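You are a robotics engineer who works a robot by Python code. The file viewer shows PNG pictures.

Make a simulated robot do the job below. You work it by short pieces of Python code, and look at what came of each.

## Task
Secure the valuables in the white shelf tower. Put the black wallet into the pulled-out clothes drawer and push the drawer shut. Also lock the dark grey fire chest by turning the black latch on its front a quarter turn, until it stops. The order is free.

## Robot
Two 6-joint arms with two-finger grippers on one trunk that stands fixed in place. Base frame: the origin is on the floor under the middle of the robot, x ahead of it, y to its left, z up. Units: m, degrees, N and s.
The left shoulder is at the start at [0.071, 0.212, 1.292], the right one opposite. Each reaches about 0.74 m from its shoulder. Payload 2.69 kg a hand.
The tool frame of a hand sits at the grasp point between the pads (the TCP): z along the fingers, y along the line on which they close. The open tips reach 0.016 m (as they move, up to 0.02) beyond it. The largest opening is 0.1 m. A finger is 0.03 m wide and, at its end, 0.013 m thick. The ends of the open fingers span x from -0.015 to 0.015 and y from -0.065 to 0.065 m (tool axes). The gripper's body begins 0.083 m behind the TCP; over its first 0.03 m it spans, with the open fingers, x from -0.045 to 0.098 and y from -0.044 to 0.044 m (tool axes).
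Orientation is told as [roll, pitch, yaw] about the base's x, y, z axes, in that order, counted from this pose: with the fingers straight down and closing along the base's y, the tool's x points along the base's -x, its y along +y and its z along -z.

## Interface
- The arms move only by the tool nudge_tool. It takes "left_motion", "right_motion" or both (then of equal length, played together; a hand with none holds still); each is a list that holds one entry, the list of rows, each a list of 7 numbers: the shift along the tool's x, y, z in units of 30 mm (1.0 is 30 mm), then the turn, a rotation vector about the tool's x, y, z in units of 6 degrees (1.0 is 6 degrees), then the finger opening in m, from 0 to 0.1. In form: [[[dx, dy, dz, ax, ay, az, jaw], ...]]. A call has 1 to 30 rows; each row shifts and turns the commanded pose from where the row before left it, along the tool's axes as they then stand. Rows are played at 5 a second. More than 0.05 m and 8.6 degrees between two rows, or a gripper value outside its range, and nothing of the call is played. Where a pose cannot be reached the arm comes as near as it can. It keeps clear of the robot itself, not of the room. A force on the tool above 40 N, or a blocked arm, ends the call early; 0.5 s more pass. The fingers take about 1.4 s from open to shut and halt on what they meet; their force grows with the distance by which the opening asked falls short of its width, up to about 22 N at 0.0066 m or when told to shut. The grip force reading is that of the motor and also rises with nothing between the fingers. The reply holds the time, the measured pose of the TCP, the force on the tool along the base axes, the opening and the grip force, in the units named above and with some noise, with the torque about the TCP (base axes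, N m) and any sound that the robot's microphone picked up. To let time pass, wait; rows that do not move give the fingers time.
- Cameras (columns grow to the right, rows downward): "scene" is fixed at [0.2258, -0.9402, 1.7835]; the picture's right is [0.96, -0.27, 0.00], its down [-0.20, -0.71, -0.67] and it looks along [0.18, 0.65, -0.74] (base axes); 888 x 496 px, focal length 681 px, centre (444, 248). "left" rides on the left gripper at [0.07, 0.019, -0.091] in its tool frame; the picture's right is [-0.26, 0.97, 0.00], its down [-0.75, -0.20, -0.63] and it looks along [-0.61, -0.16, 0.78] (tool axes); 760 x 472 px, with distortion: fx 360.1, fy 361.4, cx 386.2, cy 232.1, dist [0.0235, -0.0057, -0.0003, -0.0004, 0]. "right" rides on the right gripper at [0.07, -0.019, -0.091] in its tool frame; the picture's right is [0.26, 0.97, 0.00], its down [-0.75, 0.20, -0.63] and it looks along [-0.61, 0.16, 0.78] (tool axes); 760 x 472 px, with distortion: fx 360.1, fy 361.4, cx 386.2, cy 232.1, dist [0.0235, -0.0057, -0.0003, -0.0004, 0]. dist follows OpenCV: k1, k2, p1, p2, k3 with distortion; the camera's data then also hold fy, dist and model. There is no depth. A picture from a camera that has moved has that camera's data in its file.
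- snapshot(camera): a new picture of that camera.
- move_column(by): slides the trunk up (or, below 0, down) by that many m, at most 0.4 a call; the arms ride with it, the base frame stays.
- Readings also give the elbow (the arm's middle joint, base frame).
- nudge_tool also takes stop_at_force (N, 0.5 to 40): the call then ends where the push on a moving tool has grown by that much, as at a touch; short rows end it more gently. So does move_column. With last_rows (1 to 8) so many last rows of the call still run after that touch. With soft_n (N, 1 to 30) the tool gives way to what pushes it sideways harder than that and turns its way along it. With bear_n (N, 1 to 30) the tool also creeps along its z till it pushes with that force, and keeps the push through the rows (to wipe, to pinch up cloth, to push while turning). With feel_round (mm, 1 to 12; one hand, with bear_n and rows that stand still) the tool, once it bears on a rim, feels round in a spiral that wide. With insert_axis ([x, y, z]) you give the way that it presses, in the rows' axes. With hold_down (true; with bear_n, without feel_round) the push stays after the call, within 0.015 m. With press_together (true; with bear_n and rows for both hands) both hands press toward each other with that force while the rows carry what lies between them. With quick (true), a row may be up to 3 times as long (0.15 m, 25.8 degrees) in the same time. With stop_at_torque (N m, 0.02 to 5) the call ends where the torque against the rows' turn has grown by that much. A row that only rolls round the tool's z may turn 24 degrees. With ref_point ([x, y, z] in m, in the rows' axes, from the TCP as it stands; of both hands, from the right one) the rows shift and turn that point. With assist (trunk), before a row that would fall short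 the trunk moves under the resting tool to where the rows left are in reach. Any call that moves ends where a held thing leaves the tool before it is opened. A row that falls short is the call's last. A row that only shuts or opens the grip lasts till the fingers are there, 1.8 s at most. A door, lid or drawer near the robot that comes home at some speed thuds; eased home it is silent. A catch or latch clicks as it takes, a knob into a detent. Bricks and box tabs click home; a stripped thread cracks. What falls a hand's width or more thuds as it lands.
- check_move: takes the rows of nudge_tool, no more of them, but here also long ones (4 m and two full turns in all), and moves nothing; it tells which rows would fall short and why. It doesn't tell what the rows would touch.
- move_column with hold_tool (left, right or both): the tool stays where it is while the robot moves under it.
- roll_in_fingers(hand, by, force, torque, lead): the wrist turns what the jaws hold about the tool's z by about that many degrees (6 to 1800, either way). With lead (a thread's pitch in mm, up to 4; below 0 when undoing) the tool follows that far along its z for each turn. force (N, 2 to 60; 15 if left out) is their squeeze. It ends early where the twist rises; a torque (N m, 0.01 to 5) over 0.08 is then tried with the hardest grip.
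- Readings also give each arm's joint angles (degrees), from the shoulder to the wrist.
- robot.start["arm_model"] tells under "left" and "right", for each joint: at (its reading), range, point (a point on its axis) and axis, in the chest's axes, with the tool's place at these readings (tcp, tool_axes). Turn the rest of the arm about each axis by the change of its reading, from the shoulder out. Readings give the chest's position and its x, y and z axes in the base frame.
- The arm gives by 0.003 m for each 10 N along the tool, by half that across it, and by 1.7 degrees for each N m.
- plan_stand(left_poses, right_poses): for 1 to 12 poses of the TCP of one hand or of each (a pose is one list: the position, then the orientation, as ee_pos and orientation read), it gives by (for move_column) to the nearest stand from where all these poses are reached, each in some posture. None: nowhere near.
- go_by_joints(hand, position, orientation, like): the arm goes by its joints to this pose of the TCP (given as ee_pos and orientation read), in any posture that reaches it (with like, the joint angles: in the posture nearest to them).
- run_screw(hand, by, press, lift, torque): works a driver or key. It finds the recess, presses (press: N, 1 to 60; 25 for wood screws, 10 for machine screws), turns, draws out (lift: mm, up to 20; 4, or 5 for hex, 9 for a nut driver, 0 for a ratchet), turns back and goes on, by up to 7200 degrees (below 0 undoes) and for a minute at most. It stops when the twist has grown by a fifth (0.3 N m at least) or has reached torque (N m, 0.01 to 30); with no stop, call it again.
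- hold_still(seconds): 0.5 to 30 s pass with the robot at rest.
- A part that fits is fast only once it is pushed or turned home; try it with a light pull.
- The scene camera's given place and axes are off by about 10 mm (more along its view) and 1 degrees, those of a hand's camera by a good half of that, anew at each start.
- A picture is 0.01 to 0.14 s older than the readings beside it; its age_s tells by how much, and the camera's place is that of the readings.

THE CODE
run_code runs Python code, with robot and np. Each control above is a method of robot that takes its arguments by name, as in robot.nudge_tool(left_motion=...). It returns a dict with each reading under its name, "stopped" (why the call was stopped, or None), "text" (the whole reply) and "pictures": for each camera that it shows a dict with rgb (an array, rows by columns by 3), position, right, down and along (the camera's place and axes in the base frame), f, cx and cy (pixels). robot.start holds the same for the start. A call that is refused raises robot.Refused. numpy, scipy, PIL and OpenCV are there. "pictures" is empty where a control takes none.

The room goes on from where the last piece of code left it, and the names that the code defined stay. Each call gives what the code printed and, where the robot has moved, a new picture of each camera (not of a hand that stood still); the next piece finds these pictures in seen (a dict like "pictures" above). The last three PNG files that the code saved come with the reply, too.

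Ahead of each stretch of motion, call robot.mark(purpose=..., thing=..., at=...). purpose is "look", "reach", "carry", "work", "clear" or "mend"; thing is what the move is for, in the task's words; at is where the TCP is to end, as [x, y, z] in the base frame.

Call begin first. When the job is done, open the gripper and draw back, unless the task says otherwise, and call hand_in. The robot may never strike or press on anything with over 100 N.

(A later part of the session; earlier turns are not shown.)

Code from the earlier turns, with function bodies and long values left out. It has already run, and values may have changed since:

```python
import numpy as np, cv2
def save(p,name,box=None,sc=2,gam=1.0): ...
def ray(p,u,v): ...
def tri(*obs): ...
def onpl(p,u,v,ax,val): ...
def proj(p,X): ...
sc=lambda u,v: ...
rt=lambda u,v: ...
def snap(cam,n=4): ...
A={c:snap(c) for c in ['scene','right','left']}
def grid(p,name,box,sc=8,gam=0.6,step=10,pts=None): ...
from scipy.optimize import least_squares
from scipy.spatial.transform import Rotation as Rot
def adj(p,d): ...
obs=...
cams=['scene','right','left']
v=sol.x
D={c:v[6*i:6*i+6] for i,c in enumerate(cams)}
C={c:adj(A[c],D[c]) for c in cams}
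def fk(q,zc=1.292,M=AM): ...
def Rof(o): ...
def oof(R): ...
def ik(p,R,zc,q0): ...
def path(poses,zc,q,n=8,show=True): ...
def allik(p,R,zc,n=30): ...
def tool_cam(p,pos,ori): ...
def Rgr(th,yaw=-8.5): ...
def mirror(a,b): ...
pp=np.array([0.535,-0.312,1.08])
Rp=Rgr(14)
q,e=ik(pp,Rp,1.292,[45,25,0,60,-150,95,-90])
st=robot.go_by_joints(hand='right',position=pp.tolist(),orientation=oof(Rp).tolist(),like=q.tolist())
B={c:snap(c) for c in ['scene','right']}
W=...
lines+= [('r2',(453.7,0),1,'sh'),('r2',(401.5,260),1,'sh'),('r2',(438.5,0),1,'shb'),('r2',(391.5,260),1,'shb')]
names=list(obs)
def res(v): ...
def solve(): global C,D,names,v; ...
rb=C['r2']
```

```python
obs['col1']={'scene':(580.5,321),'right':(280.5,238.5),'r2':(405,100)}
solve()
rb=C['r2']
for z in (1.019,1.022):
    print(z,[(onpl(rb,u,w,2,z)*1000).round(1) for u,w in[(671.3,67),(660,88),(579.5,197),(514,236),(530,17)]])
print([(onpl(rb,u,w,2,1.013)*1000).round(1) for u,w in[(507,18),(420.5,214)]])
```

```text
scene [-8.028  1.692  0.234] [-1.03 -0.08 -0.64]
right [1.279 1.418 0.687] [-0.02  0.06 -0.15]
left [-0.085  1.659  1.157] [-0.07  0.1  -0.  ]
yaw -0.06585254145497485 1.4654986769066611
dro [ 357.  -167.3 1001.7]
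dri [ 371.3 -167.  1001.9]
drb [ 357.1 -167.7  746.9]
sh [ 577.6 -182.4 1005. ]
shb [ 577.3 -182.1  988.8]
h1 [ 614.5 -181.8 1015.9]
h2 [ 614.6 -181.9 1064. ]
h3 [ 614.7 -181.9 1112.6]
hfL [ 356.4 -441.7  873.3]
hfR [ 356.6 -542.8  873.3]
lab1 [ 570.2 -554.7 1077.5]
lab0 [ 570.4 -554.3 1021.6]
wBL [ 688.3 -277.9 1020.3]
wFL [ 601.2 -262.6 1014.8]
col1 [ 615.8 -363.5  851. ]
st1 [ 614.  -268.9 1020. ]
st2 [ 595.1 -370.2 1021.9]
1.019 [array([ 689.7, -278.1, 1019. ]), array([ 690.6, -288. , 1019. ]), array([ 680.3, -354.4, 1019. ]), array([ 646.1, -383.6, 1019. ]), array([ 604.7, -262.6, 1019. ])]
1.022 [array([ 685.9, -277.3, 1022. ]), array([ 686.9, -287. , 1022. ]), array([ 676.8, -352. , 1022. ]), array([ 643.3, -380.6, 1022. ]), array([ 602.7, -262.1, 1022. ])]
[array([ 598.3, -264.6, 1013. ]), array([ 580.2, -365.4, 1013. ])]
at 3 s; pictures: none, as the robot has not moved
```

```python
from scipy.spatial.transform import Slerp
def cur(): return np.array(st['right_ee_pos']),Rof(st['right_orientation'])
def rows_from(poses,p,R):
    rows=[]
    for p2,R2,j in poses:
        d=R.T@(np.array(p2)-p)/0.03;a=np.degrees(Rot.from_matrix(R.T@R2).as_rotvec())/6
        rows.append([*map(float,d),*map(float,a),float(j)]);p,R=np.array(p2),R2
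    return rows
def smooth(wps,n,j0=None,ease=0.7,cut=2):
    # wps: (pos,R,jaw) waypoints; corners rounded; n poses with eased ends
    p,R=cur();j0=wps[0][2] if j0 is None else j0
    W=[(p,R,j0)]+[(np.array(a,float),b,c) for a,b,c in wps]
    L=np.r_[0,np.cumsum([max(np.linalg.norm(b[0]-a[0]),Rot.from_matrix(a[1].T@b[1]).magnitude()*0.28,1e-4) for a,b in zip(W[:-1],W[1:])])]
    t=np.linspace(0,1,n+1);s=(ease*(0.5-0.5*np.cos(np.pi*t))+(1-ease)*t)*L[-1];s=np.clip(s,0,L[-1])
    P=np.array([np.interp(s,L,[w[0][k] for w in W]) for k in range(3)]).T
    if len(W)>2:
        for _ in range(cut): P[1:-1]=0.25*P[:-2]+0.5*P[1:-1]+0.25*P[2:]
    Rs=Slerp(L,Rot.from_matrix([w[1] for w in W]))(s).as_matrix();J=np.interp(s,L,[w[2] for w in W])
    return list(zip(P,Rs,J))[1:]
def show(s):
    print(s['stopped'],'| t',s['t'],s['right_ee_pos'],s['right_orientation'],'F',s['right_wrist_force'],'M',s['right_moment'],'w',s['right_width'],s['right_finger_force'],s['right_joint angles'],'chest',s['chest position'])
    for ln in s['text'].split('\n'):
        if not ln.startswith(('t:','left_','right_','trunk tr','chest')): print('   ',ln)
def play(poses,**kw):
    global st
    st=robot.nudge_tool(right_motion=[rows_from(poses,*cur())],**kw);show(st);return st
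def check(poses): print(robot.check_move(right_motion=[rows_from(poses,*cur())])['text'])
yw=-9.5;u=np.array([np.cos(np.radians(yw)),np.sin(np.radians(yw)),0]);Rw=Rgr(10,yw)
wc=np.array([0.635,-0.3237,0]);pt=wc-0.042*u
robot.mark(purpose='reach',thing='black wallet',at=(pt+[0,0,1.027]).tolist())
play(smooth([(pt+[0,0,1.035],Rw,0.1)],6))
play(smooth([(pt+[0,0,1.020],Rw,0.1)],8,ease=0),stop_at_force=2.5)
```

```text
None | t 4.9 [0.593, -0.3164, 1.0361] [9.8, 0.2, -99.4] F [-0.3, -0.6, -0.3] M [-0.01, 0.04, -0.01] w 0.1002 0.0 [53.5, 34.0, 0.0, 50.6, -152.4, 97.9, -86.6] chest [0.0006, 0.0004, 1.2947]
    right joints allow a turn about the tool's z of: [250.0, -80.0]
stopped in row 6 (right hand): the force on the tool changed by as much as was asked; the commanded pose now lies on the row's line, as far along as the tool got | t 6.6 [0.5937, -0.3166, 1.0296] [10.0, 0.2, -99.4] F [0.8, 0.2, 0.7] M [-0.03, -0.04, -0.01] w 0.1002 0.0 [53.1, 33.5, 0.0, 49.8, -152.8, 96.4, -86.8] chest [0.0003, 0.0005, 1.2947]
    right joints allow a turn about the tool's z of: [250.0, -80.0]
    stopped in row 6 (right hand): the force on the tool changed by as much as was asked; the commanded pose now lies on the row's line, as far along as the tool got
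at 7 s; pictures: scene, right
```

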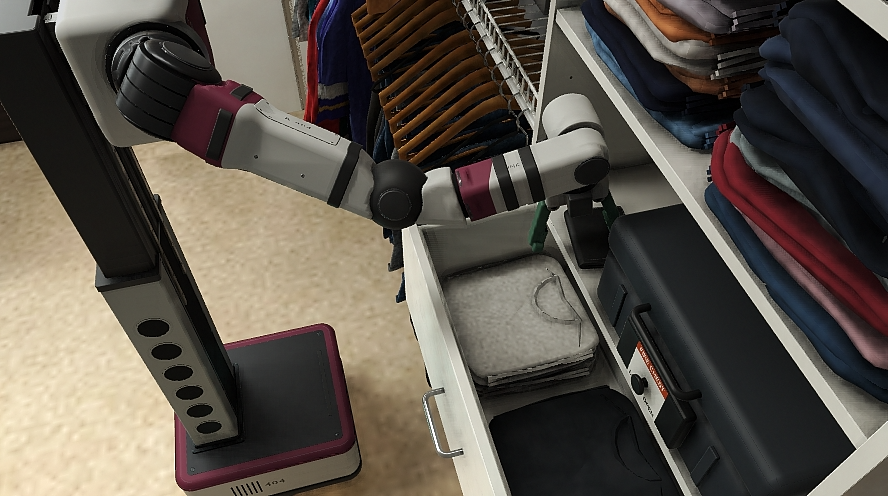

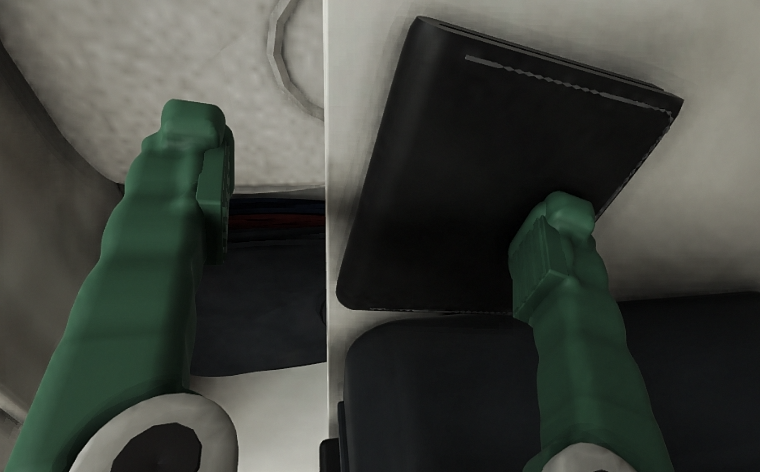

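```python
p,R=cur();zt=p[2]
tgt=p-0.028*u-[0,0,0.001]
robot.mark(purpose='work',thing='black wallet',at=tgt.tolist())
ps=[(p-[0,0,0.001],R,0.1)]+[(a-[0,0,0.001],b,c) for a,b,c in smooth([(p-0.028*u,R,0.1)],9)]
play(ps,bear_n=4)
```

```text
None | t 9.1 [0.568, -0.3111, 1.0283] [10.6, 0.2, -99.5] F [1.3, -0.4, 6.5] M [-0.07, -0.33, 0.01] w 0.1002 0.2 [46.4, 34.6, 0.0, 63.3, -150.2, 101.5, -82.5] chest [0.0003, -0.0005, 1.296]
    right joints allow a turn about the tool's z of: [250.0, -90.0]
at 9 s; pictures: scene, right
```

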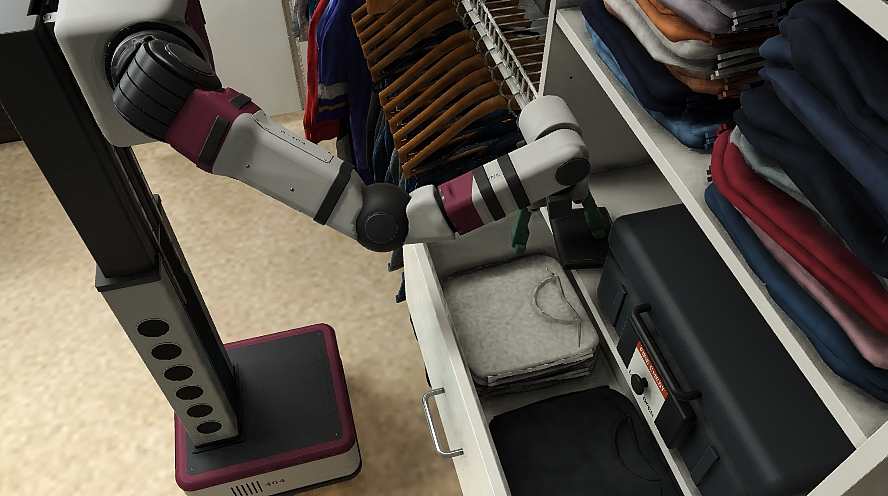

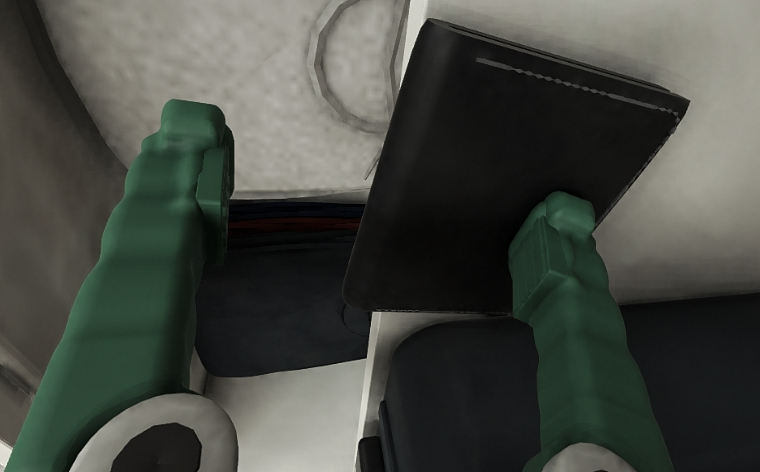

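```python
rc=adj(snap('right'),D['right'])
grid(rc,'a.png',(320,0,720,340),3,0.5,step=20,pts=[[0.5776,-0.3,1.005],[0.5776,-0.39,1.005],[0.5776,-0.26,1.005]])
print([(onpl(rc,a,b,2,1.021)*1000).round(1) for a,b in[(689.5,102),(680,126),(596,227),(477,60),(370,309)]])
print([(onpl(rc,a,b,2,1.013)*1000).round(1) for a,b in[(425,24),(342.5,293)]])
```

```text
[array([ 665.5, -272.4, 1021. ]), array([ 668.1, -280.4, 1021. ]), array([ 660. , -324.2, 1021. ]), array([ 589.9, -263.2, 1021. ]), array([ 568.8, -366.7, 1021. ])]
[array([ 576.6, -257.3, 1013. ]), array([ 557.4, -364.2, 1013. ])]
at 9 s; pictures: a.png
```

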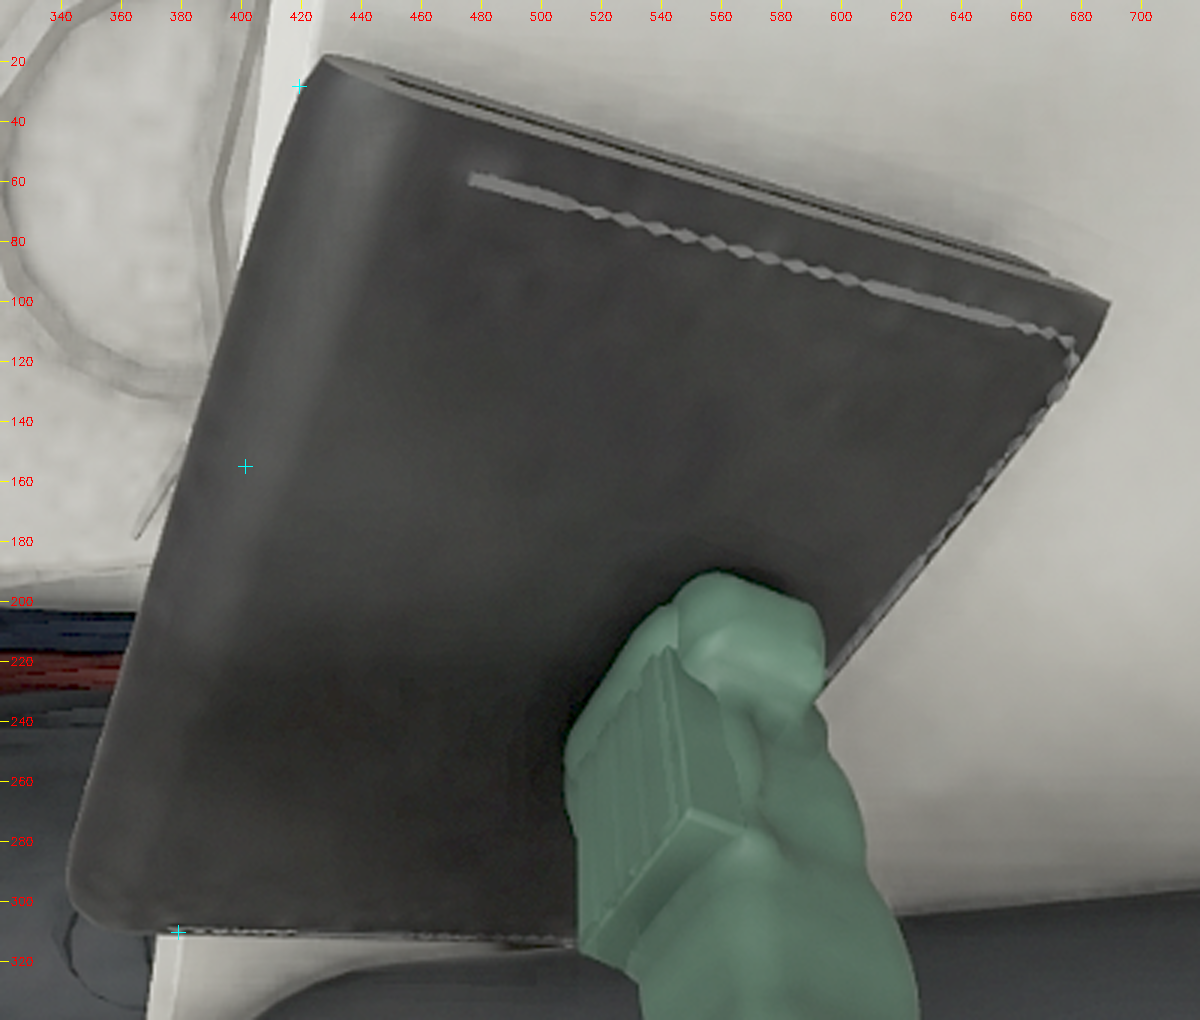

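```python
yw=-10.3;Rw=Rgr(9,yw);g=np.array([0.612,-0.3187,0])
print(ik(g+[0,0,1.034],Rw,1.296,st['right_joint angles']),ik(g+[0,0,1.015],Rw,1.296,st['right_joint angles']))
p,R=cur()
ps=[(p+[0.001,0,0.005],R,0.1),(p+[0.008,-0.001,0.008],R,0.1),(np.array([0.589,-0.3145,1.0365]),Rgr(10,yw),0.1),(np.array([0.602,-0.317,1.036]),Rgr(9.5,yw),0.1),(np.array([0.610,-0.3184,1.034]),Rw,0.1),(g+[0,0,1.030],Rw,0.1)]
check(ps+[(g+[0,0,1.015],Rw,0.1)])
robot.mark(purpose='reach',thing='black wallet',at=(g+[0,0,1.015]).tolist())
play(ps)
play(smooth([(g+[0,0,1.0148],Rw,0.1)],5,ease=0.3),stop_at_force=3)
```

```text
(array([  60.006,   32.705,    0.   ,   36.259, -155.257,   91.491,  -89.639]), np.float64(6.531783226624416e-14)) (array([  59.251,   31.858,    0.   ,   33.659, -155.578,   88.129,  -90.29 ]), np.float64(9.651998454012837e-14))
every row is in reach
None | t 10.8 [0.6101, -0.3193, 1.0258] [8.5, 0.1, -100.2] F [-0.5, -0.6, -0.7] M [-0.01, -0.05, 0.0] w 0.1002 0.0 [59.6, 32.6, 0.0, 35.5, -155.2, 90.9, -90.0] chest [-0.0008, -0.001, 1.2948]
    right joints allow a turn about the tool's z of: [260.0, -80.0]
None | t 12.1 [0.6108, -0.3189, 1.0155] [8.5, 0.1, -100.2] F [-0.4, 0.0, -0.1] M [0.0, 0.03, -0.01] w 0.1002 0.2 [59.7, 31.9, 0.0, 33.2, -155.6, 88.6, -90.5] chest [-0.0009, -0.001, 1.2948]
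    right joints allow a turn about the tool's z of: [260.0, -80.0]
at 12 s; pictures: scene, right
```

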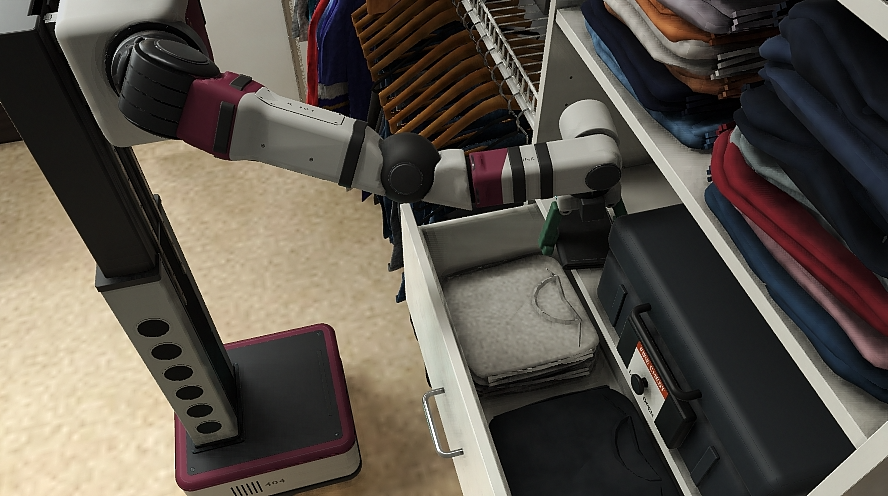

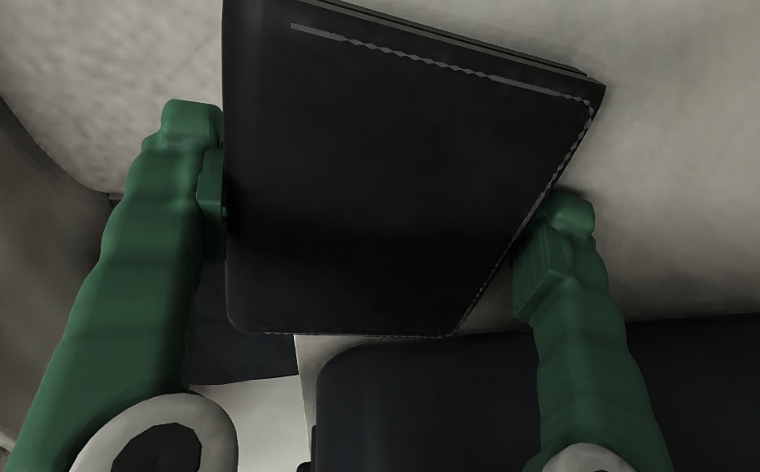

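```python
st=robot.nudge_tool(right_motion=[[[0,0,0,0,0,0,0.08],[0,0,0,0,0,0,0.08]]]);show(st)
```

```text
None | t 13.3 [0.611, -0.3188, 1.015] [8.9, -0.3, -100.2] F [0.6, 1.1, 0.1] M [0.01, 0.0, -0.02] w 0.0935 21.9 [59.2, 31.8, 0.0, 34.3, -155.9, 88.8, -90.1] chest [-0.0007, -0.001, 1.2948]
    right joints allow a turn about the tool's z of: [260.0, -80.0]
at 13 s; pictures: scene, right
```

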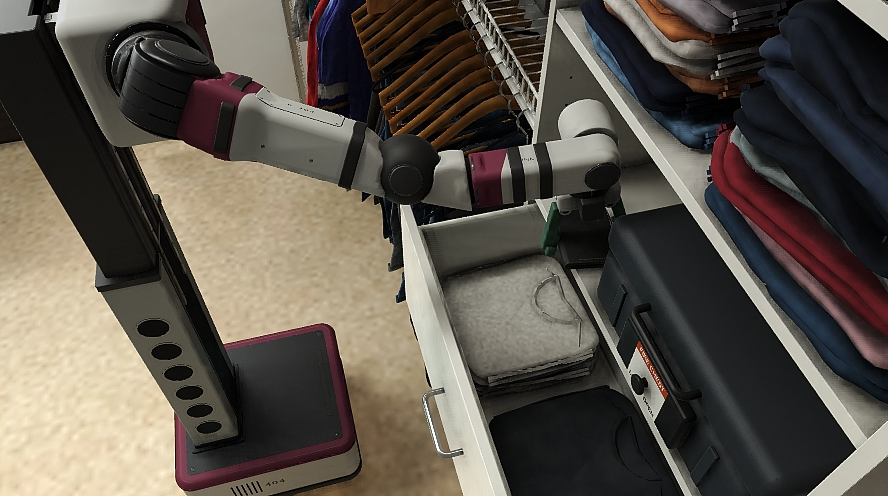

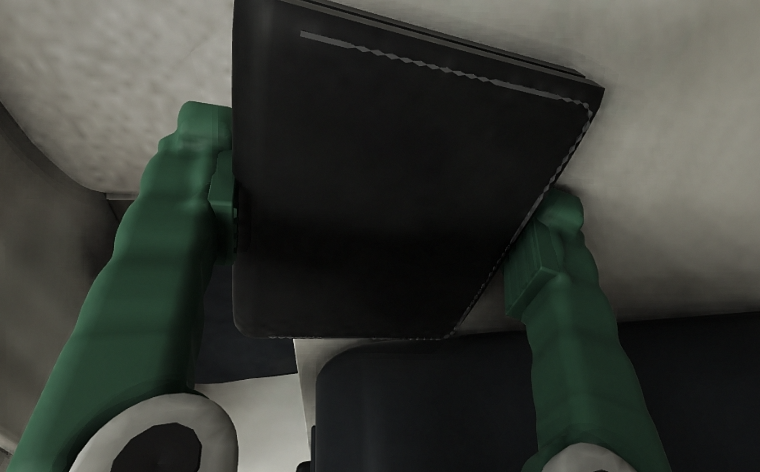

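```python
print([onpl(C['scene'],a,b,2,0.85) for a,b in[(445,278),(548,254),(598,345),(478,378)]], onpl(C['scene'],421,226,2,0.975),onpl(C['scene'],535,203,2,0.975))
p,R=cur();J=0.08
pl=np.array([0.484,-0.335,0.885])
ps=smooth([(p+[-0.003,0,0.018],R,J),([0.56,-0.322,1.036],Rgr(9,-8),J),([0.492,-0.331,1.034],Rgr(8,-4),J),([0.484,-0.335,0.98],Rgr(5,-1),J),(pl,Rgr(0,0),J)],24,cut=1)
for a,b,c in ps:
    print(a,'far tip',a+b@[0,0.066,0.018])
check(ps)
```

```text
[array([ 0.42 , -0.216,  0.85 ]), array([ 0.616, -0.21 ,  0.85 ]), array([ 0.624, -0.414,  0.85 ]), array([ 0.418, -0.423,  0.85 ])] [ 0.384 -0.199  0.975] [ 0.582 -0.196  0.975]
[ 0.61  -0.319  1.02 ] far tip [ 0.677 -0.331  1.012]
[ 0.609 -0.319  1.026] far tip [ 0.676 -0.331  1.018]
[ 0.606 -0.319  1.031] far tip [ 0.673 -0.331  1.024]
[ 0.598 -0.319  1.034] far tip [ 0.665 -0.331  1.026]
[ 0.588 -0.32   1.034] far tip [ 0.655 -0.331  1.027]
[ 0.576 -0.321  1.035] far tip [ 0.643 -0.331  1.028]
[ 0.562 -0.322  1.036] far tip [ 0.63  -0.332  1.028]
[ 0.548 -0.324  1.036] far tip [ 0.615 -0.332  1.028]
[ 0.533 -0.326  1.035] far tip [ 0.6   -0.333  1.027]
[ 0.517 -0.328  1.035] far tip [ 0.585 -0.334  1.027]
[ 0.503 -0.33   1.033] far tip [ 0.57  -0.335  1.024]
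[ 0.493 -0.331  1.025] far tip [ 0.561 -0.336  1.015]
[ 0.489 -0.333  1.01 ] far tip [ 0.556 -0.336  1.   ]
[ 0.486 -0.334  0.994] far tip [ 0.554 -0.336  0.983]
[ 0.485 -0.335  0.979] far tip [ 0.552 -0.336  0.966]
[ 0.484 -0.335  0.964] far tip [ 0.551 -0.336  0.95 ]
[ 0.484 -0.335  0.949] far tip [ 0.551 -0.336  0.935]
[ 0.484 -0.335  0.936] far tip [ 0.551 -0.336  0.921]
[ 0.484 -0.335  0.924] far tip [ 0.551 -0.335  0.908]
[ 0.484 -0.335  0.913] far tip [ 0.55  -0.335  0.897]
[ 0.484 -0.335  0.904] far tip [ 0.55  -0.335  0.887]
[ 0.484 -0.335  0.896] far tip [ 0.55  -0.335  0.879]
[ 0.484 -0.335  0.89 ] far tip [ 0.55  -0.335  0.872]
[ 0.484 -0.335  0.885] far tip [ 0.55  -0.335  0.867]
every row is in reach
at 13 s; pictures: scene
```

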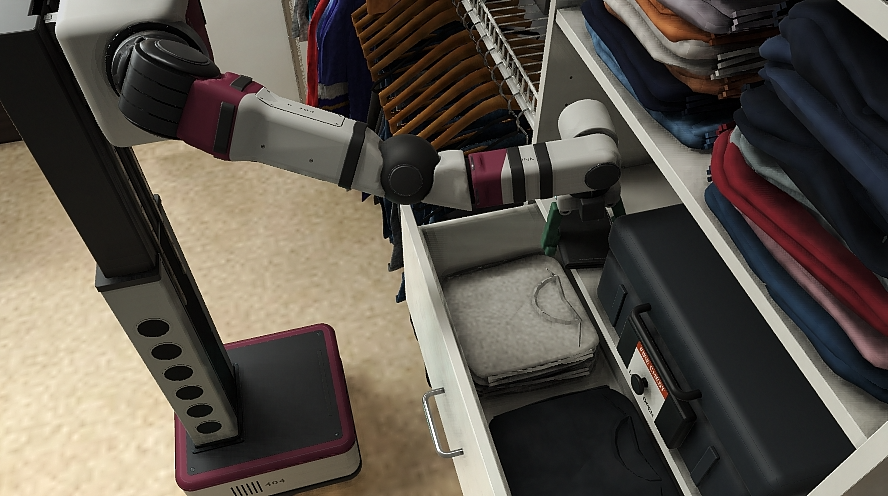

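```python
pl=np.array([0.49,-0.332,0.882])
ps=smooth([(p+[-0.003,0,0.018],R,J),([0.56,-0.322,1.036],Rgr(9,-8),J),([0.493,-0.33,1.034],Rgr(8,-4),J),([0.488,-0.332,0.98],Rgr(5,-1),J),(pl,Rgr(0,0),J)],22,cut=1)
robot.mark(purpose='carry',thing='black wallet',at=[0.49,-0.332,0.868])
play(ps)
```

```text
None | t 18.1 [0.4921, -0.3319, 0.8824] [0.1, 0.2, -90.5] F [0.1, -0.6, -0.5] M [0.03, -0.02, 0.03] w 0.0935 21.9 [32.1, 31.2, 0.0, 56.0, -151.0, 91.3, -97.3] chest [-0.0005, -0.001, 1.2948]
    right joints allow a turn about the tool's z of: [270.0, -70.0]
at 18 s; pictures: scene, right
```

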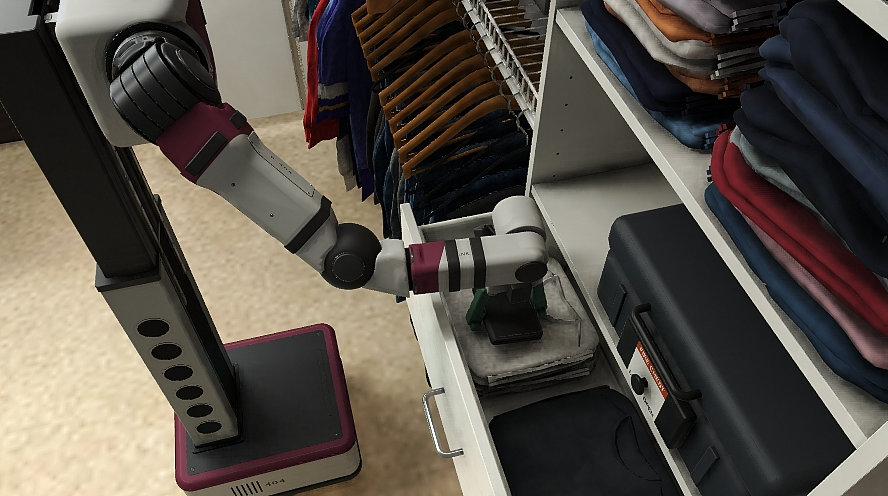

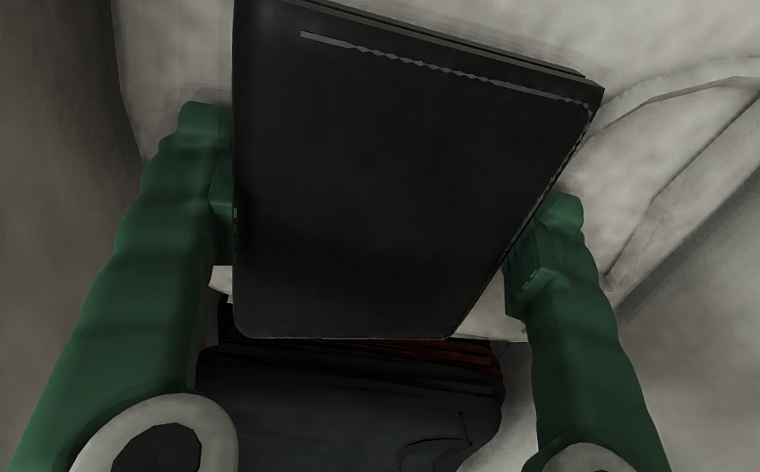

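```python
p,R=cur()
play(smooth([(p-[0,0,0.028],R,J)],8,ease=0),stop_at_force=2)
```

```text
stopped in row 5 (right hand): the force on the tool changed by as much as was asked; the commanded pose now lies on the row's line, as far along as the tool got | t 19.6 [0.4913, -0.3319, 0.8705] [0.1, 0.2, -90.5] F [-0.3, -0.2, -0.8] M [-0.01, -0.01, -0.01] w 0.0935 21.8 [32.1, 30.5, 0.0, 53.4, -151.5, 88.8, -98.1] chest [-0.0005, -0.0013, 1.2948]
    right joints allow a turn about the tool's z of: [270.0, -70.0]
    stopped in row 5 (right hand): the force on the tool changed by as much as was asked; the commanded pose now lies on the row's line, as far along as the tool got
at 20 s; pictures: scene, right
```

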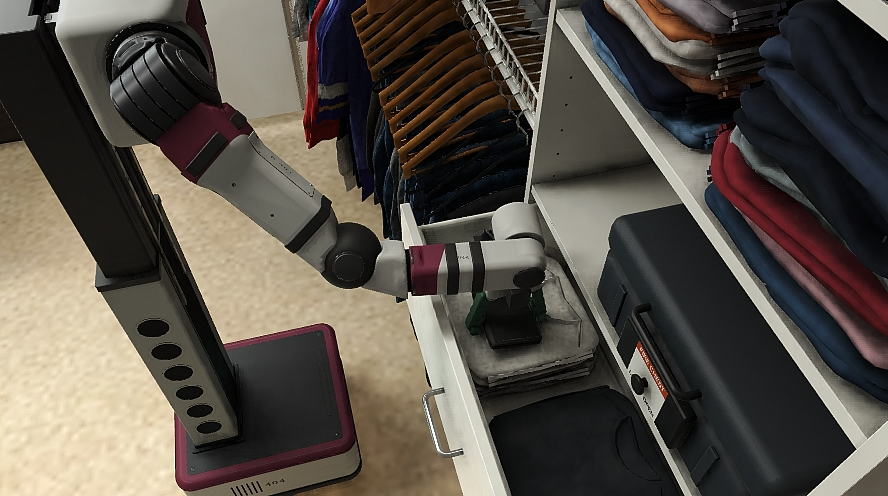

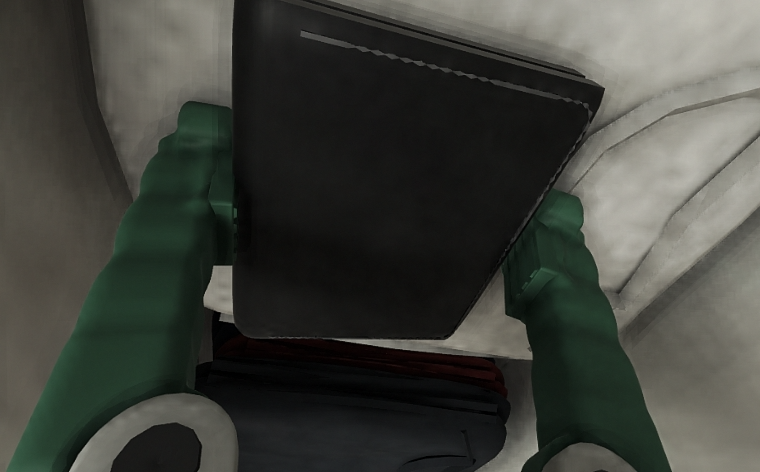

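```python
p,R=cur()
for th,yy,zz in [(45,-0.49,0.955),(55,-0.49,0.955),(65,-0.49,0.95),(55,-0.46,0.955)]:
    print(th,yy)
    path([(p,R),([0.485,-0.335,0.97],Rgr(5,0)),([0.465,-0.36,1.05],Rgr(22,0)),([0.39,-0.42,1.06],Rgr(38,0)),([0.325,yy+0.02,1.03],Rgr(th,0)),([0.32,yy,zz],Rgr(th,0)),([0.44,yy,zz],Rgr(th,0)),([0.55,yy,zz],Rgr(th,0)),([0.50,-0.53,0.99],Rgr(70,0)),([0.5,-0.592,1.05],Rgr(90,0)),([0.55,-0.592,1.05],Rgr(90,0))],1.295,st['right_joint angles'])
```

```text
45 -0.49
[ 0.485 -0.335  0.97 ] [  30.   39.    0.   77. -142.  103.  -89.] err 0.0 elbow [ 0.237 -0.377  1.121] wrist [ 0.467 -0.335  1.174]
[ 0.465 -0.36   1.05 ] [  21.   57.    0.   98. -124.   92.  -77.] err 0.0 elbow [ 0.18  -0.446  1.162] wrist [ 0.388 -0.36   1.24 ]
[ 0.39 -0.42  1.06] [ -24.  100.    0.  110. -107.   29.  -61.] err 0.0 elbow [ 0.072 -0.497  1.339] wrist [ 0.264 -0.42   1.222]
[ 0.325 -0.47   1.03 ] [ -43.  109.    0.  114. -164.   12.   -2.] err 2.63 elbow [ 0.082 -0.489  1.372] wrist [ 0.204 -0.466  1.165]
[ 0.32  -0.49   0.955] [ -39.   69.    0.   93.  -72.   12. -133.] err 2.08 elbow [-0.031 -0.473  1.217] wrist [ 0.175 -0.49   1.1  ]
[ 0.44  -0.49   0.955] [  -8.   60.    0.   77.  -99.   33. -115.] err 0.0 elbow [ 0.065 -0.463  1.152] wrist [ 0.295 -0.49   1.1  ]
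[ 0.55  -0.49   0.955] [  18.   49.    0.   51. -107.   42. -127.] err 0.0 elbow [ 0.179 -0.424  1.129] wrist [ 0.405 -0.49   1.1  ]
[ 0.5  -0.53  0.99] [  -1.   49.    0.   62.  -52.   20. -172.] err 0.91 elbow [ 0.095 -0.43   1.107] wrist [ 0.311 -0.525  1.07 ]
[ 0.5   -0.592  1.05 ] [   0.   57.    0.   63.  -39.   17. -172.] err 6.49 elbow [ 0.099 -0.453  1.139] wrist [ 0.313 -0.561  1.123]
[ 0.55  -0.592  1.05 ] [  11.   53.    0.   53.  -45.   20. -172.] err 6.41 elbow [ 0.144 -0.439  1.131] wrist [ 0.352 -0.557  1.121]
55 -0.49
[ 0.485 -0.335  0.97 ] [  30.   39.    0.   77. -142.  103.  -89.] err 0.0 elbow [ 0.237 -0.377  1.121] wrist [ 0.467 -0.335  1.174]
[ 0.465 -0.36   1.05 ] [  21.   57.    0.   98. -124.   92.  -77.] err 0.0 elbow [ 0.18  -0.446  1.162] wrist [ 0.388 -0.36   1.24 ]
[ 0.39 -0.42  1.06] [ -24.  100.    0.  110. -107.   29.  -61.] err 0.0 elbow [ 0.072 -0.497  1.339] wrist [ 0.264 -0.42   1.222]
[ 0.325 -0.47   1.03 ] [ -39.   97.    0.  109. -164.    6.  -13.] err 4.14 elbow [ 0.047 -0.498  1.328] wrist [ 0.196 -0.479  1.138]
[ 0.32  -0.49   0.955] [ -39.   78.    0.  100. -164.   -1.  -31.] err 0.11 elbow [-0.009 -0.489  1.254] wrist [ 0.151 -0.489  1.073]
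[ 0.44  -0.49   0.955] [ -12.   55.    0.   76.  -83.   21. -135.] err 1.52 elbow [ 0.046 -0.448  1.13 ] wrist [ 0.272 -0.49   1.073]
[ 0.55  -0.49   0.955] [  13.   47.    0.   52.  -92.   30. -141.] err 0.0 elbow [ 0.16  -0.417  1.11 ] wrist [ 0.382 -0.49   1.073]
[ 0.5  -0.53  0.99] [  -1.   49.    0.   62.  -52.   20. -172.] err 0.91 elbow [ 0.095 -0.43   1.107] wrist [ 0.311 -0.525  1.07 ]
[ 0.5   -0.592  1.05 ] [   0.   57.    0.   63.  -39.   17. -172.] err 6.49 elbow [ 0.099 -0.453  1.139] wrist [ 0.313 -0.561  1.123]
[ 0.55  -0.592  1.05 ] [  11.   53.    0.   53.  -45.   20. -172.] err 6.41 elbow [ 0.144 -0.439  1.131] wrist [ 0.352 -0.557  1.121]
65 -0.49
[ 0.485 -0.335  0.97 ] [  30.   39.    0.   77. -142.  103.  -89.] err 0.0 elbow [ 0.237 -0.377  1.121] wrist [ 0.467 -0.335  1.174]
[ 0.465 -0.36   1.05 ] [  21.   57.    0.   98. -124.   92.  -77.] err 0.0 elbow [ 0.18  -0.446  1.162] wrist [ 0.388 -0.36   1.24 ]
[ 0.39 -0.42  1.06] [ -24.  100.    0.  110. -107.   29.  -61.] err 0.0 elbow [ 0.072 -0.497  1.339] wrist [ 0.264 -0.42   1.222]
[ 0.325 -0.47   1.03 ] [ -52.   86.    0.  102. -104.  -24.  -85.] err 4.05 elbow [-0.01  -0.492  1.3  ] wrist [ 0.139 -0.47   1.117]
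[ 0.32 -0.49  0.95] [ -38.   68.    0.   92. -154.  -14.  -50.] err 0.0 elbow [-0.03  -0.472  1.212] wrist [ 0.134 -0.49   1.037]
[ 0.44 -0.49  0.95] [ -13.   46.    0.   75.  -54.   14. -172.] err 3.11 elbow [ 0.035 -0.419  1.096] wrist [ 0.255 -0.489  1.039]
[ 0.55 -0.49  0.95] [  11.   40.    0.   49.  -64.   22. -172.] err 0.08 elbow [ 0.152 -0.395  1.086] wrist [ 0.364 -0.49   1.037]
[ 0.5  -0.53  0.99] [  -1.   49.    0.   62.  -52.   20. -172.] err 0.91 elbow [ 0.095 -0.43   1.107] wrist [ 0.311 -0.525  1.07 ]
[ 0.5   -0.592  1.05 ] [   0.   57.    0.   63.  -39.   17. -172.] err 6.49 elbow [ 0.099 -0.453  1.139] wrist [ 0.313 -0.561  1.123]
[ 0.55  -0.592  1.05 ] [  11.   53.    0.   53.  -45.   20. -172.] err 6.41 elbow [ 0.144 -0.439  1.131] wrist [ 0.352 -0.557  1.121]
55 -0.46
[ 0.485 -0.335  0.97 ] [  30.   39.    0.   77. -142.  103.  -89.] err 0.0 elbow [ 0.237 -0.377  1.121] wrist [ 0.467 -0.335  1.174]
[ 0.465 -0.36   1.05 ] [  21.   57.    0.   98. -124.   92.  -77.] err 0.0 elbow [ 0.18  -0.446  1.162] wrist [ 0.388 -0.36   1.24 ]
[ 0.39 -0.42  1.06] [ -24.  100.    0.  110. -107.   29.  -61.] err 0.0 elbow [ 0.072 -0.497  1.339] wrist [ 0.264 -0.42   1.222]
[ 0.325 -0.44   1.03 ] [ -37.   97.    0.  120. -164.   21.  -11.] err 4.0 elbow [ 0.05  -0.499  1.327] wrist [ 0.197 -0.433  1.147]
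[ 0.32  -0.46   0.955] [ -39.   76.    0.  106. -164.    5.  -33.] err 3.6 elbow [-0.013 -0.486  1.246] wrist [ 0.154 -0.462  1.072]
[ 0.44  -0.46   0.955] [ -13.   55.    0.   83.  -99.   21. -118.] err 0.9 elbow [ 0.042 -0.448  1.131] wrist [ 0.272 -0.46   1.073]
[ 0.55  -0.46   0.955] [  12.   46.    0.   60. -103.   30. -128.] err 0.0 elbow [ 0.151 -0.415  1.105] wrist [ 0.382 -0.46   1.073]
[ 0.5  -0.53  0.99] [  -1.   49.    0.   62.  -52.   20. -172.] err 0.91 elbow [ 0.095 -0.43   1.107] wrist [ 0.311 -0.525  1.07 ]
[ 0.5   -0.592  1.05 ] [   0.   57.    0.   63.  -39.   17. -172.] err 6.49 elbow [ 0.099 -0.453  1.139] wrist [ 0.313 -0.561  1.123]
[ 0.55  -0.592  1.05 ] [  11.   53.    0.   53.  -45.   20. -172.] err 6.41 elbow [ 0.144 -0.439  1.131] wrist [ 0.352 -0.557  1.121]
at 20 s; pictures: none, as the robot has not moved
```

```python
def Rt(th,yaw): return Rot.from_euler('y',-th,degrees=True).as_matrix()@Rof([0,0,yaw])
p,R=cur()
for a,b,yy in [(5,25,-0.47),(0,20,-0.47),(8,30,-0.47)]:
    print(a,b,yy)
    path([(p,R),([0.487,-0.335,0.96],Rt(3,-90)),([0.47,-0.36,1.04],Rt(7,-75)),([0.39,-0.42,1.045],Rt(a,-35)),([0.325,yy+0.01,1.03],Rt(a+3,-8)),([0.322,yy,0.955],Rt(b,0)),([0.44,yy,0.955],Rt(32,0)),([0.545,yy,0.955],Rt(40,0)),([0.50,-0.52,0.985],Rt(62,0)),([0.5,-0.592,1.05],Rt(90,0)),([0.553,-0.592,1.05],Rt(90,0))],1.295,st['right_joint angles'])
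```

```text
5 25 -0.47
[ 0.487 -0.335  0.96 ] [  31.   38.    0.   73. -144.  103.  -91.] err 0.0 elbow [ 0.243 -0.371  1.121] wrist [ 0.476 -0.335  1.165]
[ 0.47 -0.36  1.04] [  31.   49.    0.   84. -131.  109. -100.] err 0.0 elbow [ 0.229 -0.415  1.157] wrist [ 0.445 -0.36   1.243]
[ 0.39  -0.42   1.045] [  14.   68.    0.   92. -111.   99. -139.] err 0.0 elbow [ 0.146 -0.475  1.201] wrist [ 0.372 -0.42   1.249]
[ 0.325 -0.46   1.03 ] [ -15.   90.    0.   97.  -92.   68. -169.] err 0.0 elbow [ 0.07  -0.501  1.291] wrist [ 0.296 -0.46   1.233]
[ 0.322 -0.47   0.955] [ -28.   80.    0.  100. -109.   40. -172.] err 1.18 elbow [ 0.025 -0.494  1.25 ] wrist [ 0.233 -0.455  1.142]
[ 0.44  -0.47   0.955] [  -3.   62.    0.   91. -125.   55. -172.] err 2.98 elbow [ 0.087 -0.468  1.161] wrist [ 0.322 -0.437  1.131]
[ 0.545 -0.47   0.955] [  14.   50.    0.   77. -140.   52. -172.] err 5.09 elbow [ 0.158 -0.427  1.122] wrist [ 0.397 -0.415  1.114]
[ 0.5   -0.52   0.985] [  -4.   59.    0.   81. -131.   20. -172.] err 4.93 elbow [ 0.082 -0.459  1.146] wrist [ 0.314 -0.463  1.088]
[ 0.5   -0.592  1.05 ] [  -2.   63.    0.   62. -164.  -26. -131.] err 5.16 elbow [ 0.088 -0.469  1.163] wrist [ 0.284 -0.555  1.05 ]
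[ 0.553 -0.592  1.05 ] [   7.   57.    0.   57. -164.  -20. -138.] err 5.29 elbow [ 0.126 -0.452  1.144] wrist [ 0.333 -0.53   1.046]
0 20 -0.47
[ 0.487 -0.335  0.96 ] [  31.   38.    0.   73. -144.  103.  -91.] err 0.0 elbow [ 0.243 -0.371  1.121] wrist [ 0.476 -0.335  1.165]
[ 0.47 -0.36  1.04] [  31.   49.    0.   84. -131.  109. -100.] err 0.0 elbow [ 0.229 -0.415  1.157] wrist [ 0.445 -0.36   1.243]
[ 0.39  -0.42   1.045] [  19.   65.    0.   88. -115.  107. -141.] err 0.0 elbow [ 0.164 -0.467  1.192] wrist [ 0.39 -0.42  1.25]
[ 0.325 -0.46   1.03 ] [  -7.   84.    0.   94.  -97.   81. -170.] err 0.0 elbow [ 0.082 -0.499  1.262] wrist [ 0.314 -0.46   1.235]
[ 0.322 -0.47   0.955] [ -23.   79.    0.  100. -109.   49. -172.] err 1.4 elbow [ 0.034 -0.494  1.242] wrist [ 0.248 -0.453  1.149]
[ 0.44  -0.47   0.955] [  -3.   62.    0.   91. -125.   55. -172.] err 2.98 elbow [ 0.087 -0.468  1.161] wrist [ 0.322 -0.437  1.131]
[ 0.545 -0.47   0.955] [  14.   50.    0.   77. -140.   52. -172.] err 5.09 elbow [ 0.158 -0.427  1.122] wrist [ 0.397 -0.415  1.114]
[ 0.5   -0.52   0.985] [  -4.   59.    0.   81. -131.   20. -172.] err 4.93 elbow [ 0.082 -0.459  1.146] wrist [ 0.314 -0.463  1.088]
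[ 0.5   -0.592  1.05 ] [  -2.   63.    0.   62. -164.  -26. -131.] err 5.16 elbow [ 0.088 -0.469  1.163] wrist [ 0.284 -0.555  1.05 ]
[ 0.553 -0.592  1.05 ] [   7.   57.    0.   57. -164.  -20. -138.] err 5.29 elbow [ 0.126 -0.452  1.144] wrist [ 0.333 -0.53   1.046]
8 30 -0.47
[ 0.487 -0.335  0.96 ] [  31.   38.    0.   73. -144.  103.  -91.] err 0.0 elbow [ 0.243 -0.371  1.121] wrist [ 0.476 -0.335  1.165]
[ 0.47 -0.36  1.04] [  31.   49.    0.   84. -131.  109. -100.] err 0.0 elbow [ 0.229 -0.415  1.157] wrist [ 0.445 -0.36   1.243]
[ 0.39  -0.42   1.045] [  12.   70.    0.   94. -110.   94. -138.] err 0.0 elbow [ 0.135 -0.48   1.207] wrist [ 0.361 -0.42   1.248]
[ 0.325 -0.46   1.03 ] [ -20.   94.    0.   99.  -89.   59. -169.] err 0.0 elbow [ 0.066 -0.5    1.312] wrist [ 0.286 -0.46   1.231]
[ 0.322 -0.47   0.955] [ -31.   81.    0.  101. -109.   32. -172.] err 1.01 elbow [ 0.017 -0.494  1.255] wrist [ 0.218 -0.457  1.134]
[ 0.44  -0.47   0.955] [  -3.   62.    0.   91. -125.   55. -172.] err 2.98 elbow [ 0.087 -0.468  1.161] wrist [ 0.322 -0.437  1.131]
[ 0.545 -0.47   0.955] [  14.   50.    0.   77. -140.   52. -172.] err 5.09 elbow [ 0.158 -0.427  1.122] wrist [ 0.397 -0.415  1.114]
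[ 0.5   -0.52   0.985] [  -4.   59.    0.   81. -131.   20. -172.] err 4.93 elbow [ 0.082 -0.459  1.146] wrist [ 0.314 -0.463  1.088]
[ 0.5   -0.592  1.05 ] [  -2.   63.    0.   62. -164.  -26. -131.] err 5.16 elbow [ 0.088 -0.469  1.163] wrist [ 0.284 -0.555  1.05 ]
[ 0.553 -0.592  1.05 ] [   7.   57.    0.   57. -164.  -20. -138.] err 5.29 elbow [ 0.126 -0.452  1.144] wrist [ 0.333 -0.53   1.046]
at 20 s; pictures: none, as the robot has not moved
```

```python
p,R=cur();yy=-0.475
q=path([(p,R),([0.487,-0.335,0.96],Rt(2,-90)),([0.475,-0.35,1.04],Rt(6,-90)),([0.40,-0.41,1.05],Rt(4,-90)),([0.33,-0.455,1.04],Rt(2,-90)),([0.32,-0.47,1.0],Rt(12,-90)),([0.32,yy,0.945],Rt(30,-90)),([0.44,yy,0.945],Rt(32,-90)),([0.545,yy,0.945],Rt(35,-90))],1.295,st['right_joint angles'])
for ye in (-180,-225,-270):
  print(ye)
  path([([0.545,yy,0.945],Rt(35,-90)),([0.50,-0.50,0.96],Rt(50,-90+(ye+90)*.25)),([0.49,-0.55,1.0],Rt(70,-90+(ye+90)*.6)),([0.5,-0.592,1.05],Rt(90,ye)),([0.553,-0.592,1.05],Rt(90,ye))],1.295,q)
```

```text
[ 0.487 -0.335  0.96 ] [  32.   37.    0.   72. -145.  104.  -92.] err 0.0 elbow [ 0.246 -0.369  1.122] wrist [ 0.48  -0.335  1.165]
[ 0.475 -0.35   1.04 ] [  33.   47.    0.   83. -133.  111.  -85.] err 0.0 elbow [ 0.239 -0.406  1.155] wrist [ 0.454 -0.35   1.244]
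[ 0.4  -0.41  1.05] [  19.   65.    0.   91. -114.  104.  -84.] err 0.0 elbow [ 0.163 -0.467  1.193] wrist [ 0.386 -0.41   1.255]
[ 0.33  -0.455  1.04 ] [ -3.  83.   0.  94. -97.  86. -87.] err 0.0 elbow [ 0.09  -0.498  1.259] wrist [ 0.323 -0.455  1.245]
[ 0.32 -0.47  1.  ] [-20.  87.   0.  96. -94.  59. -90.] err 0.0 elbow [ 0.055 -0.5    1.278] wrist [ 0.277 -0.47   1.201]
[ 0.32  -0.475  0.945] [ -30.   76.    0.   95. -100.   32.  -97.] err 0.0 elbow [ 0.009 -0.489  1.235] wrist [ 0.218 -0.475  1.123]
[ 0.44  -0.475  0.945] [  -0.   60.    0.   77. -112.   52. -104.] err 0.0 elbow [ 0.096 -0.462  1.152] wrist [ 0.331 -0.475  1.119]
[ 0.545 -0.475  0.945] [  23.   49.    0.   51. -119.   53. -118.] err 0.0 elbow [ 0.197 -0.42   1.136] wrist [ 0.427 -0.475  1.113]
-180
[ 0.5  -0.5   0.96] [   4.   54.    0.   63.  -96.   34. -106.] err 0.0 elbow [ 0.115 -0.444  1.128] wrist [ 0.343 -0.5    1.092]
[ 0.49 -0.55  1.  ] [  -1.   51.    0.   60.  -39.   23. -130.] err 0.0 elbow [ 0.092 -0.434  1.112] wrist [ 0.297 -0.55   1.07 ]
[ 0.5   -0.592  1.05 ] [   7.   48.    0.   46.   -5.   38. -127.] err 0.0 elbow [ 0.127 -0.426  1.109] wrist [ 0.295 -0.592  1.05 ]
[ 0.553 -0.592  1.05 ] [  31.   45.    0.    9.  -17.   55. -129.] err 0.0 elbow [ 0.233 -0.4    1.141] wrist [ 0.348 -0.592  1.05 ]
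-225
[ 0.5  -0.5   0.96] [  4.  54.   0.  63. -96.  34. -95.] err 0.0 elbow [ 0.115 -0.444  1.128] wrist [ 0.343 -0.5    1.092]
[ 0.49 -0.55  1.  ] [  -1.   51.    0.   60.  -39.   23. -103.] err 0.0 elbow [ 0.092 -0.434  1.112] wrist [ 0.297 -0.55   1.07 ]
[ 0.5   -0.592  1.05 ] [  7.  48.   0.  46.  -5.  38. -82.] err 0.0 elbow [ 0.127 -0.426  1.109] wrist [ 0.295 -0.592  1.05 ]
[ 0.553 -0.592  1.05 ] [ 31.  45.   0.   8. -17.  55. -84.] err 0.0 elbow [ 0.235 -0.399  1.142] wrist [ 0.348 -0.592  1.05 ]
-270
[ 0.5  -0.5   0.96] [  4.  54.   0.  63. -96.  34. -83.] err 0.0 elbow [ 0.115 -0.444  1.128] wrist [ 0.343 -0.5    1.092]
[ 0.49 -0.55  1.  ] [ -1.  51.   0.  60. -39.  23. -76.] err 0.0 elbow [ 0.092 -0.434  1.112] wrist [ 0.297 -0.55   1.07 ]
[ 0.5   -0.592  1.05 ] [  7.  48.   0.  46.  -5.  38. -37.] err 0.0 elbow [ 0.128 -0.426  1.109] wrist [ 0.295 -0.592  1.05 ]
[ 0.553 -0.592  1.05 ] [ 31.  45.   0.   8. -17.  55. -39.] err 0.01 elbow [ 0.235 -0.399  1.142] wrist [ 0.348 -0.592  1.05 ]
at 20 s; pictures: none, as the robot has not moved
```

```python
p,R=cur()
ps=smooth([(p+[0,0,0.04],R,0.1),([0.487,-0.335,0.97],Rt(2,-90),0.09),([0.475,-0.35,1.05],Rt(6,-90),0.06),([0.40,-0.41,1.058],Rt(4,-90),0.02),([0.325,-0.455,1.052],Rt(2,-90),0.0),([0.312,-0.47,1.0],Rt(13,-90),0.0),([0.318,yy,0.945],Rt(30,-90),0.0)],24,cut=1)
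for a,b,c in ps: print(a,round(c,3),'tips',a+b@[0,c/2+0.015,0.02],a+b@[0,-c/2-0.015,0.02])
check(ps)
robot.mark(purpose='clear',thing='black wallet',at=(p+[0,0,0.04]).tolist())
st=robot.nudge_tool(right_motion=[[[0,0,0,0,0,0,0.1]]]);show(st)
```

```text
[ 0.491 -0.332  0.879] 0.1 tips [ 0.556 -0.332  0.859] [ 0.426 -0.331  0.859]
[ 0.491 -0.332  0.89 ] 0.1 tips [ 0.556 -0.332  0.87 ] [ 0.426 -0.331  0.87 ]
[ 0.491 -0.332  0.904] 0.1 tips [ 0.556 -0.333  0.884] [ 0.426 -0.331  0.883]
[ 0.49  -0.332  0.92 ] 0.099 tips [ 0.555 -0.333  0.9  ] [ 0.426 -0.332  0.9  ]
[ 0.489 -0.333  0.939] 0.095 tips [ 0.552 -0.334  0.92 ] [ 0.427 -0.333  0.918]
[ 0.487 -0.335  0.96 ] 0.092 tips [ 0.549 -0.335  0.942] [ 0.427 -0.335  0.939]
[ 0.485 -0.338  0.984] 0.085 tips [ 0.543 -0.338  0.966] [ 0.428 -0.338  0.961]
[ 0.481 -0.342  1.008] 0.076 tips [ 0.535 -0.342  0.992] [ 0.43  -0.342  0.985]
[ 0.475 -0.348  1.032] 0.066 tips [ 0.525 -0.348  1.016] [ 0.429 -0.348  1.008]
[ 0.463 -0.359  1.047] 0.055 tips [ 0.507 -0.359  1.032] [ 0.423 -0.359  1.023]
[ 0.443 -0.376  1.053] 0.043 tips [ 0.481 -0.376  1.037] [ 0.408 -0.376  1.03 ]
[ 0.42  -0.394  1.056] 0.031 tips [ 0.452 -0.394  1.038] [ 0.391 -0.394  1.033]
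[ 0.397 -0.411  1.057] 0.019 tips [ 0.423 -0.411  1.039] [ 0.374 -0.411  1.035]
[ 0.372 -0.427  1.056] 0.013 tips [ 0.395 -0.427  1.037] [ 0.352 -0.427  1.035]
[ 0.348 -0.441  1.054] 0.006 tips [ 0.367 -0.441  1.035] [ 0.331 -0.441  1.033]
[ 0.329 -0.453  1.047] 0.0 tips [ 0.345 -0.453  1.027] [ 0.315 -0.453  1.026]
[ 0.319 -0.462  1.029] 0.0 tips [ 0.337 -0.462  1.011] [ 0.307 -0.462  1.007]
[ 0.315 -0.467  1.008] 0.0 tips [ 0.334 -0.467  0.991] [ 0.304 -0.467  0.985]
[ 0.314 -0.471  0.991] 0.0 tips [ 0.333 -0.471  0.976] [ 0.305 -0.471  0.968]
[ 0.314 -0.472  0.978] 0.0 tips [ 0.335 -0.472  0.964] [ 0.307 -0.472  0.954]
[ 0.316 -0.473  0.967] 0.0 tips [ 0.337 -0.473  0.954] [ 0.31  -0.473  0.943]
[ 0.317 -0.474  0.958] 0.0 tips [ 0.339 -0.474  0.946] [ 0.312 -0.474  0.933]
[ 0.317 -0.474  0.951] 0.0 tips [ 0.34  -0.474  0.94 ] [ 0.314 -0.474  0.926]
[ 0.318 -0.475  0.945] 0.0 tips [ 0.341 -0.475  0.935] [ 0.315 -0.475  0.92 ]
every row is in reach
None | t 20.4 [0.4887, -0.3312, 0.8703] [0.1, 0.2, -90.5] F [-0.1, 0.0, -0.2] M [0.0, -0.02, -0.02] w 0.0998 0.1 [31.9, 30.5, 0.0, 53.7, -151.5, 88.9, -98.0] chest [-0.0007, -0.001, 1.2948]
    right joints allow a turn about the tool's z of: [270.0, -70.0]
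at 20 s; pictures: scene, right
```

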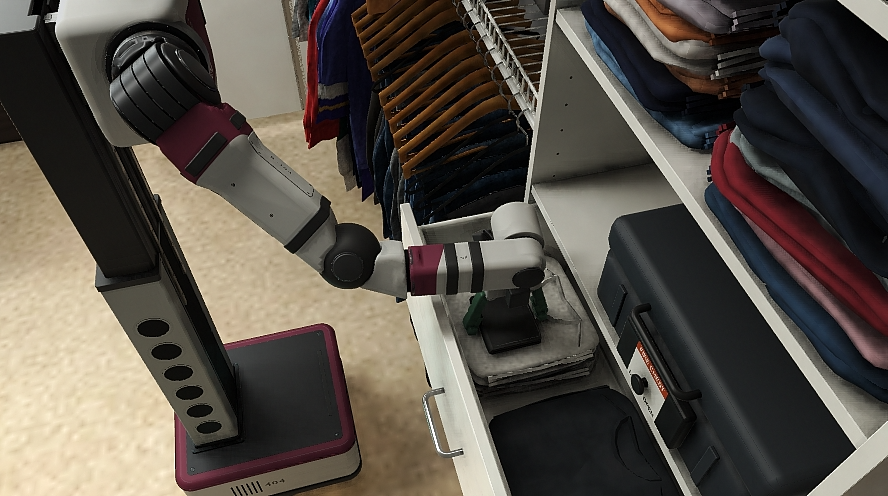

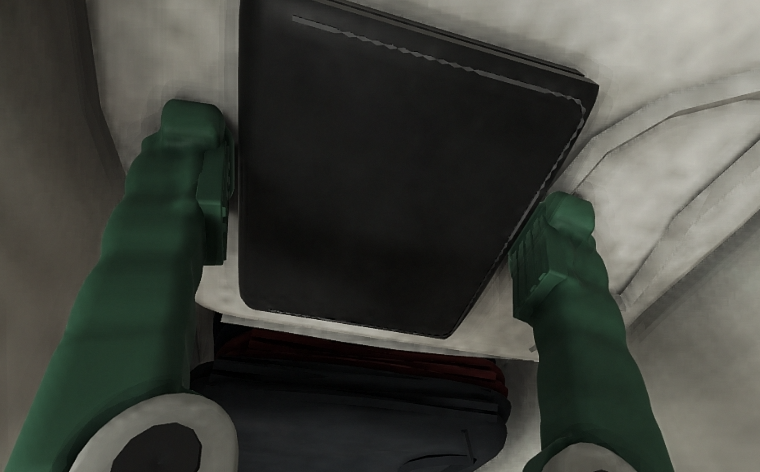

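```python
p,R=cur()
ps=smooth([(p+[0,0,0.04],R,0.1),([0.487,-0.335,0.97],Rt(2,-90),0.09),([0.475,-0.35,1.05],Rt(6,-90),0.06),([0.40,-0.41,1.058],Rt(4,-90),0.02),([0.325,-0.455,1.052],Rt(2,-90),0.004),([0.312,-0.47,1.0],Rt(13,-90),0.004),([0.320,yy,0.945],Rt(30,-90),0.004)],24,cut=1)
robot.mark(purpose='reach',thing='clothes drawer',at=[0.32,yy,0.945])
play(ps)
```

```text
None | t 25.7 [0.3233, -0.4763, 0.9457] [29.9, -0.2, -89.9] F [-0.9, -0.8, 0.6] M [0.0, -0.03, -0.03] w 0.0036 0.1 [-29.8, 76.2, 0.0, 94.8, -99.9, 33.0, -97.4] chest [-0.0009, -0.0013, 1.2948]
    right joints allow a turn about the tool's z of: [270.0, -70.0]
at 26 s; pictures: scene, right
```

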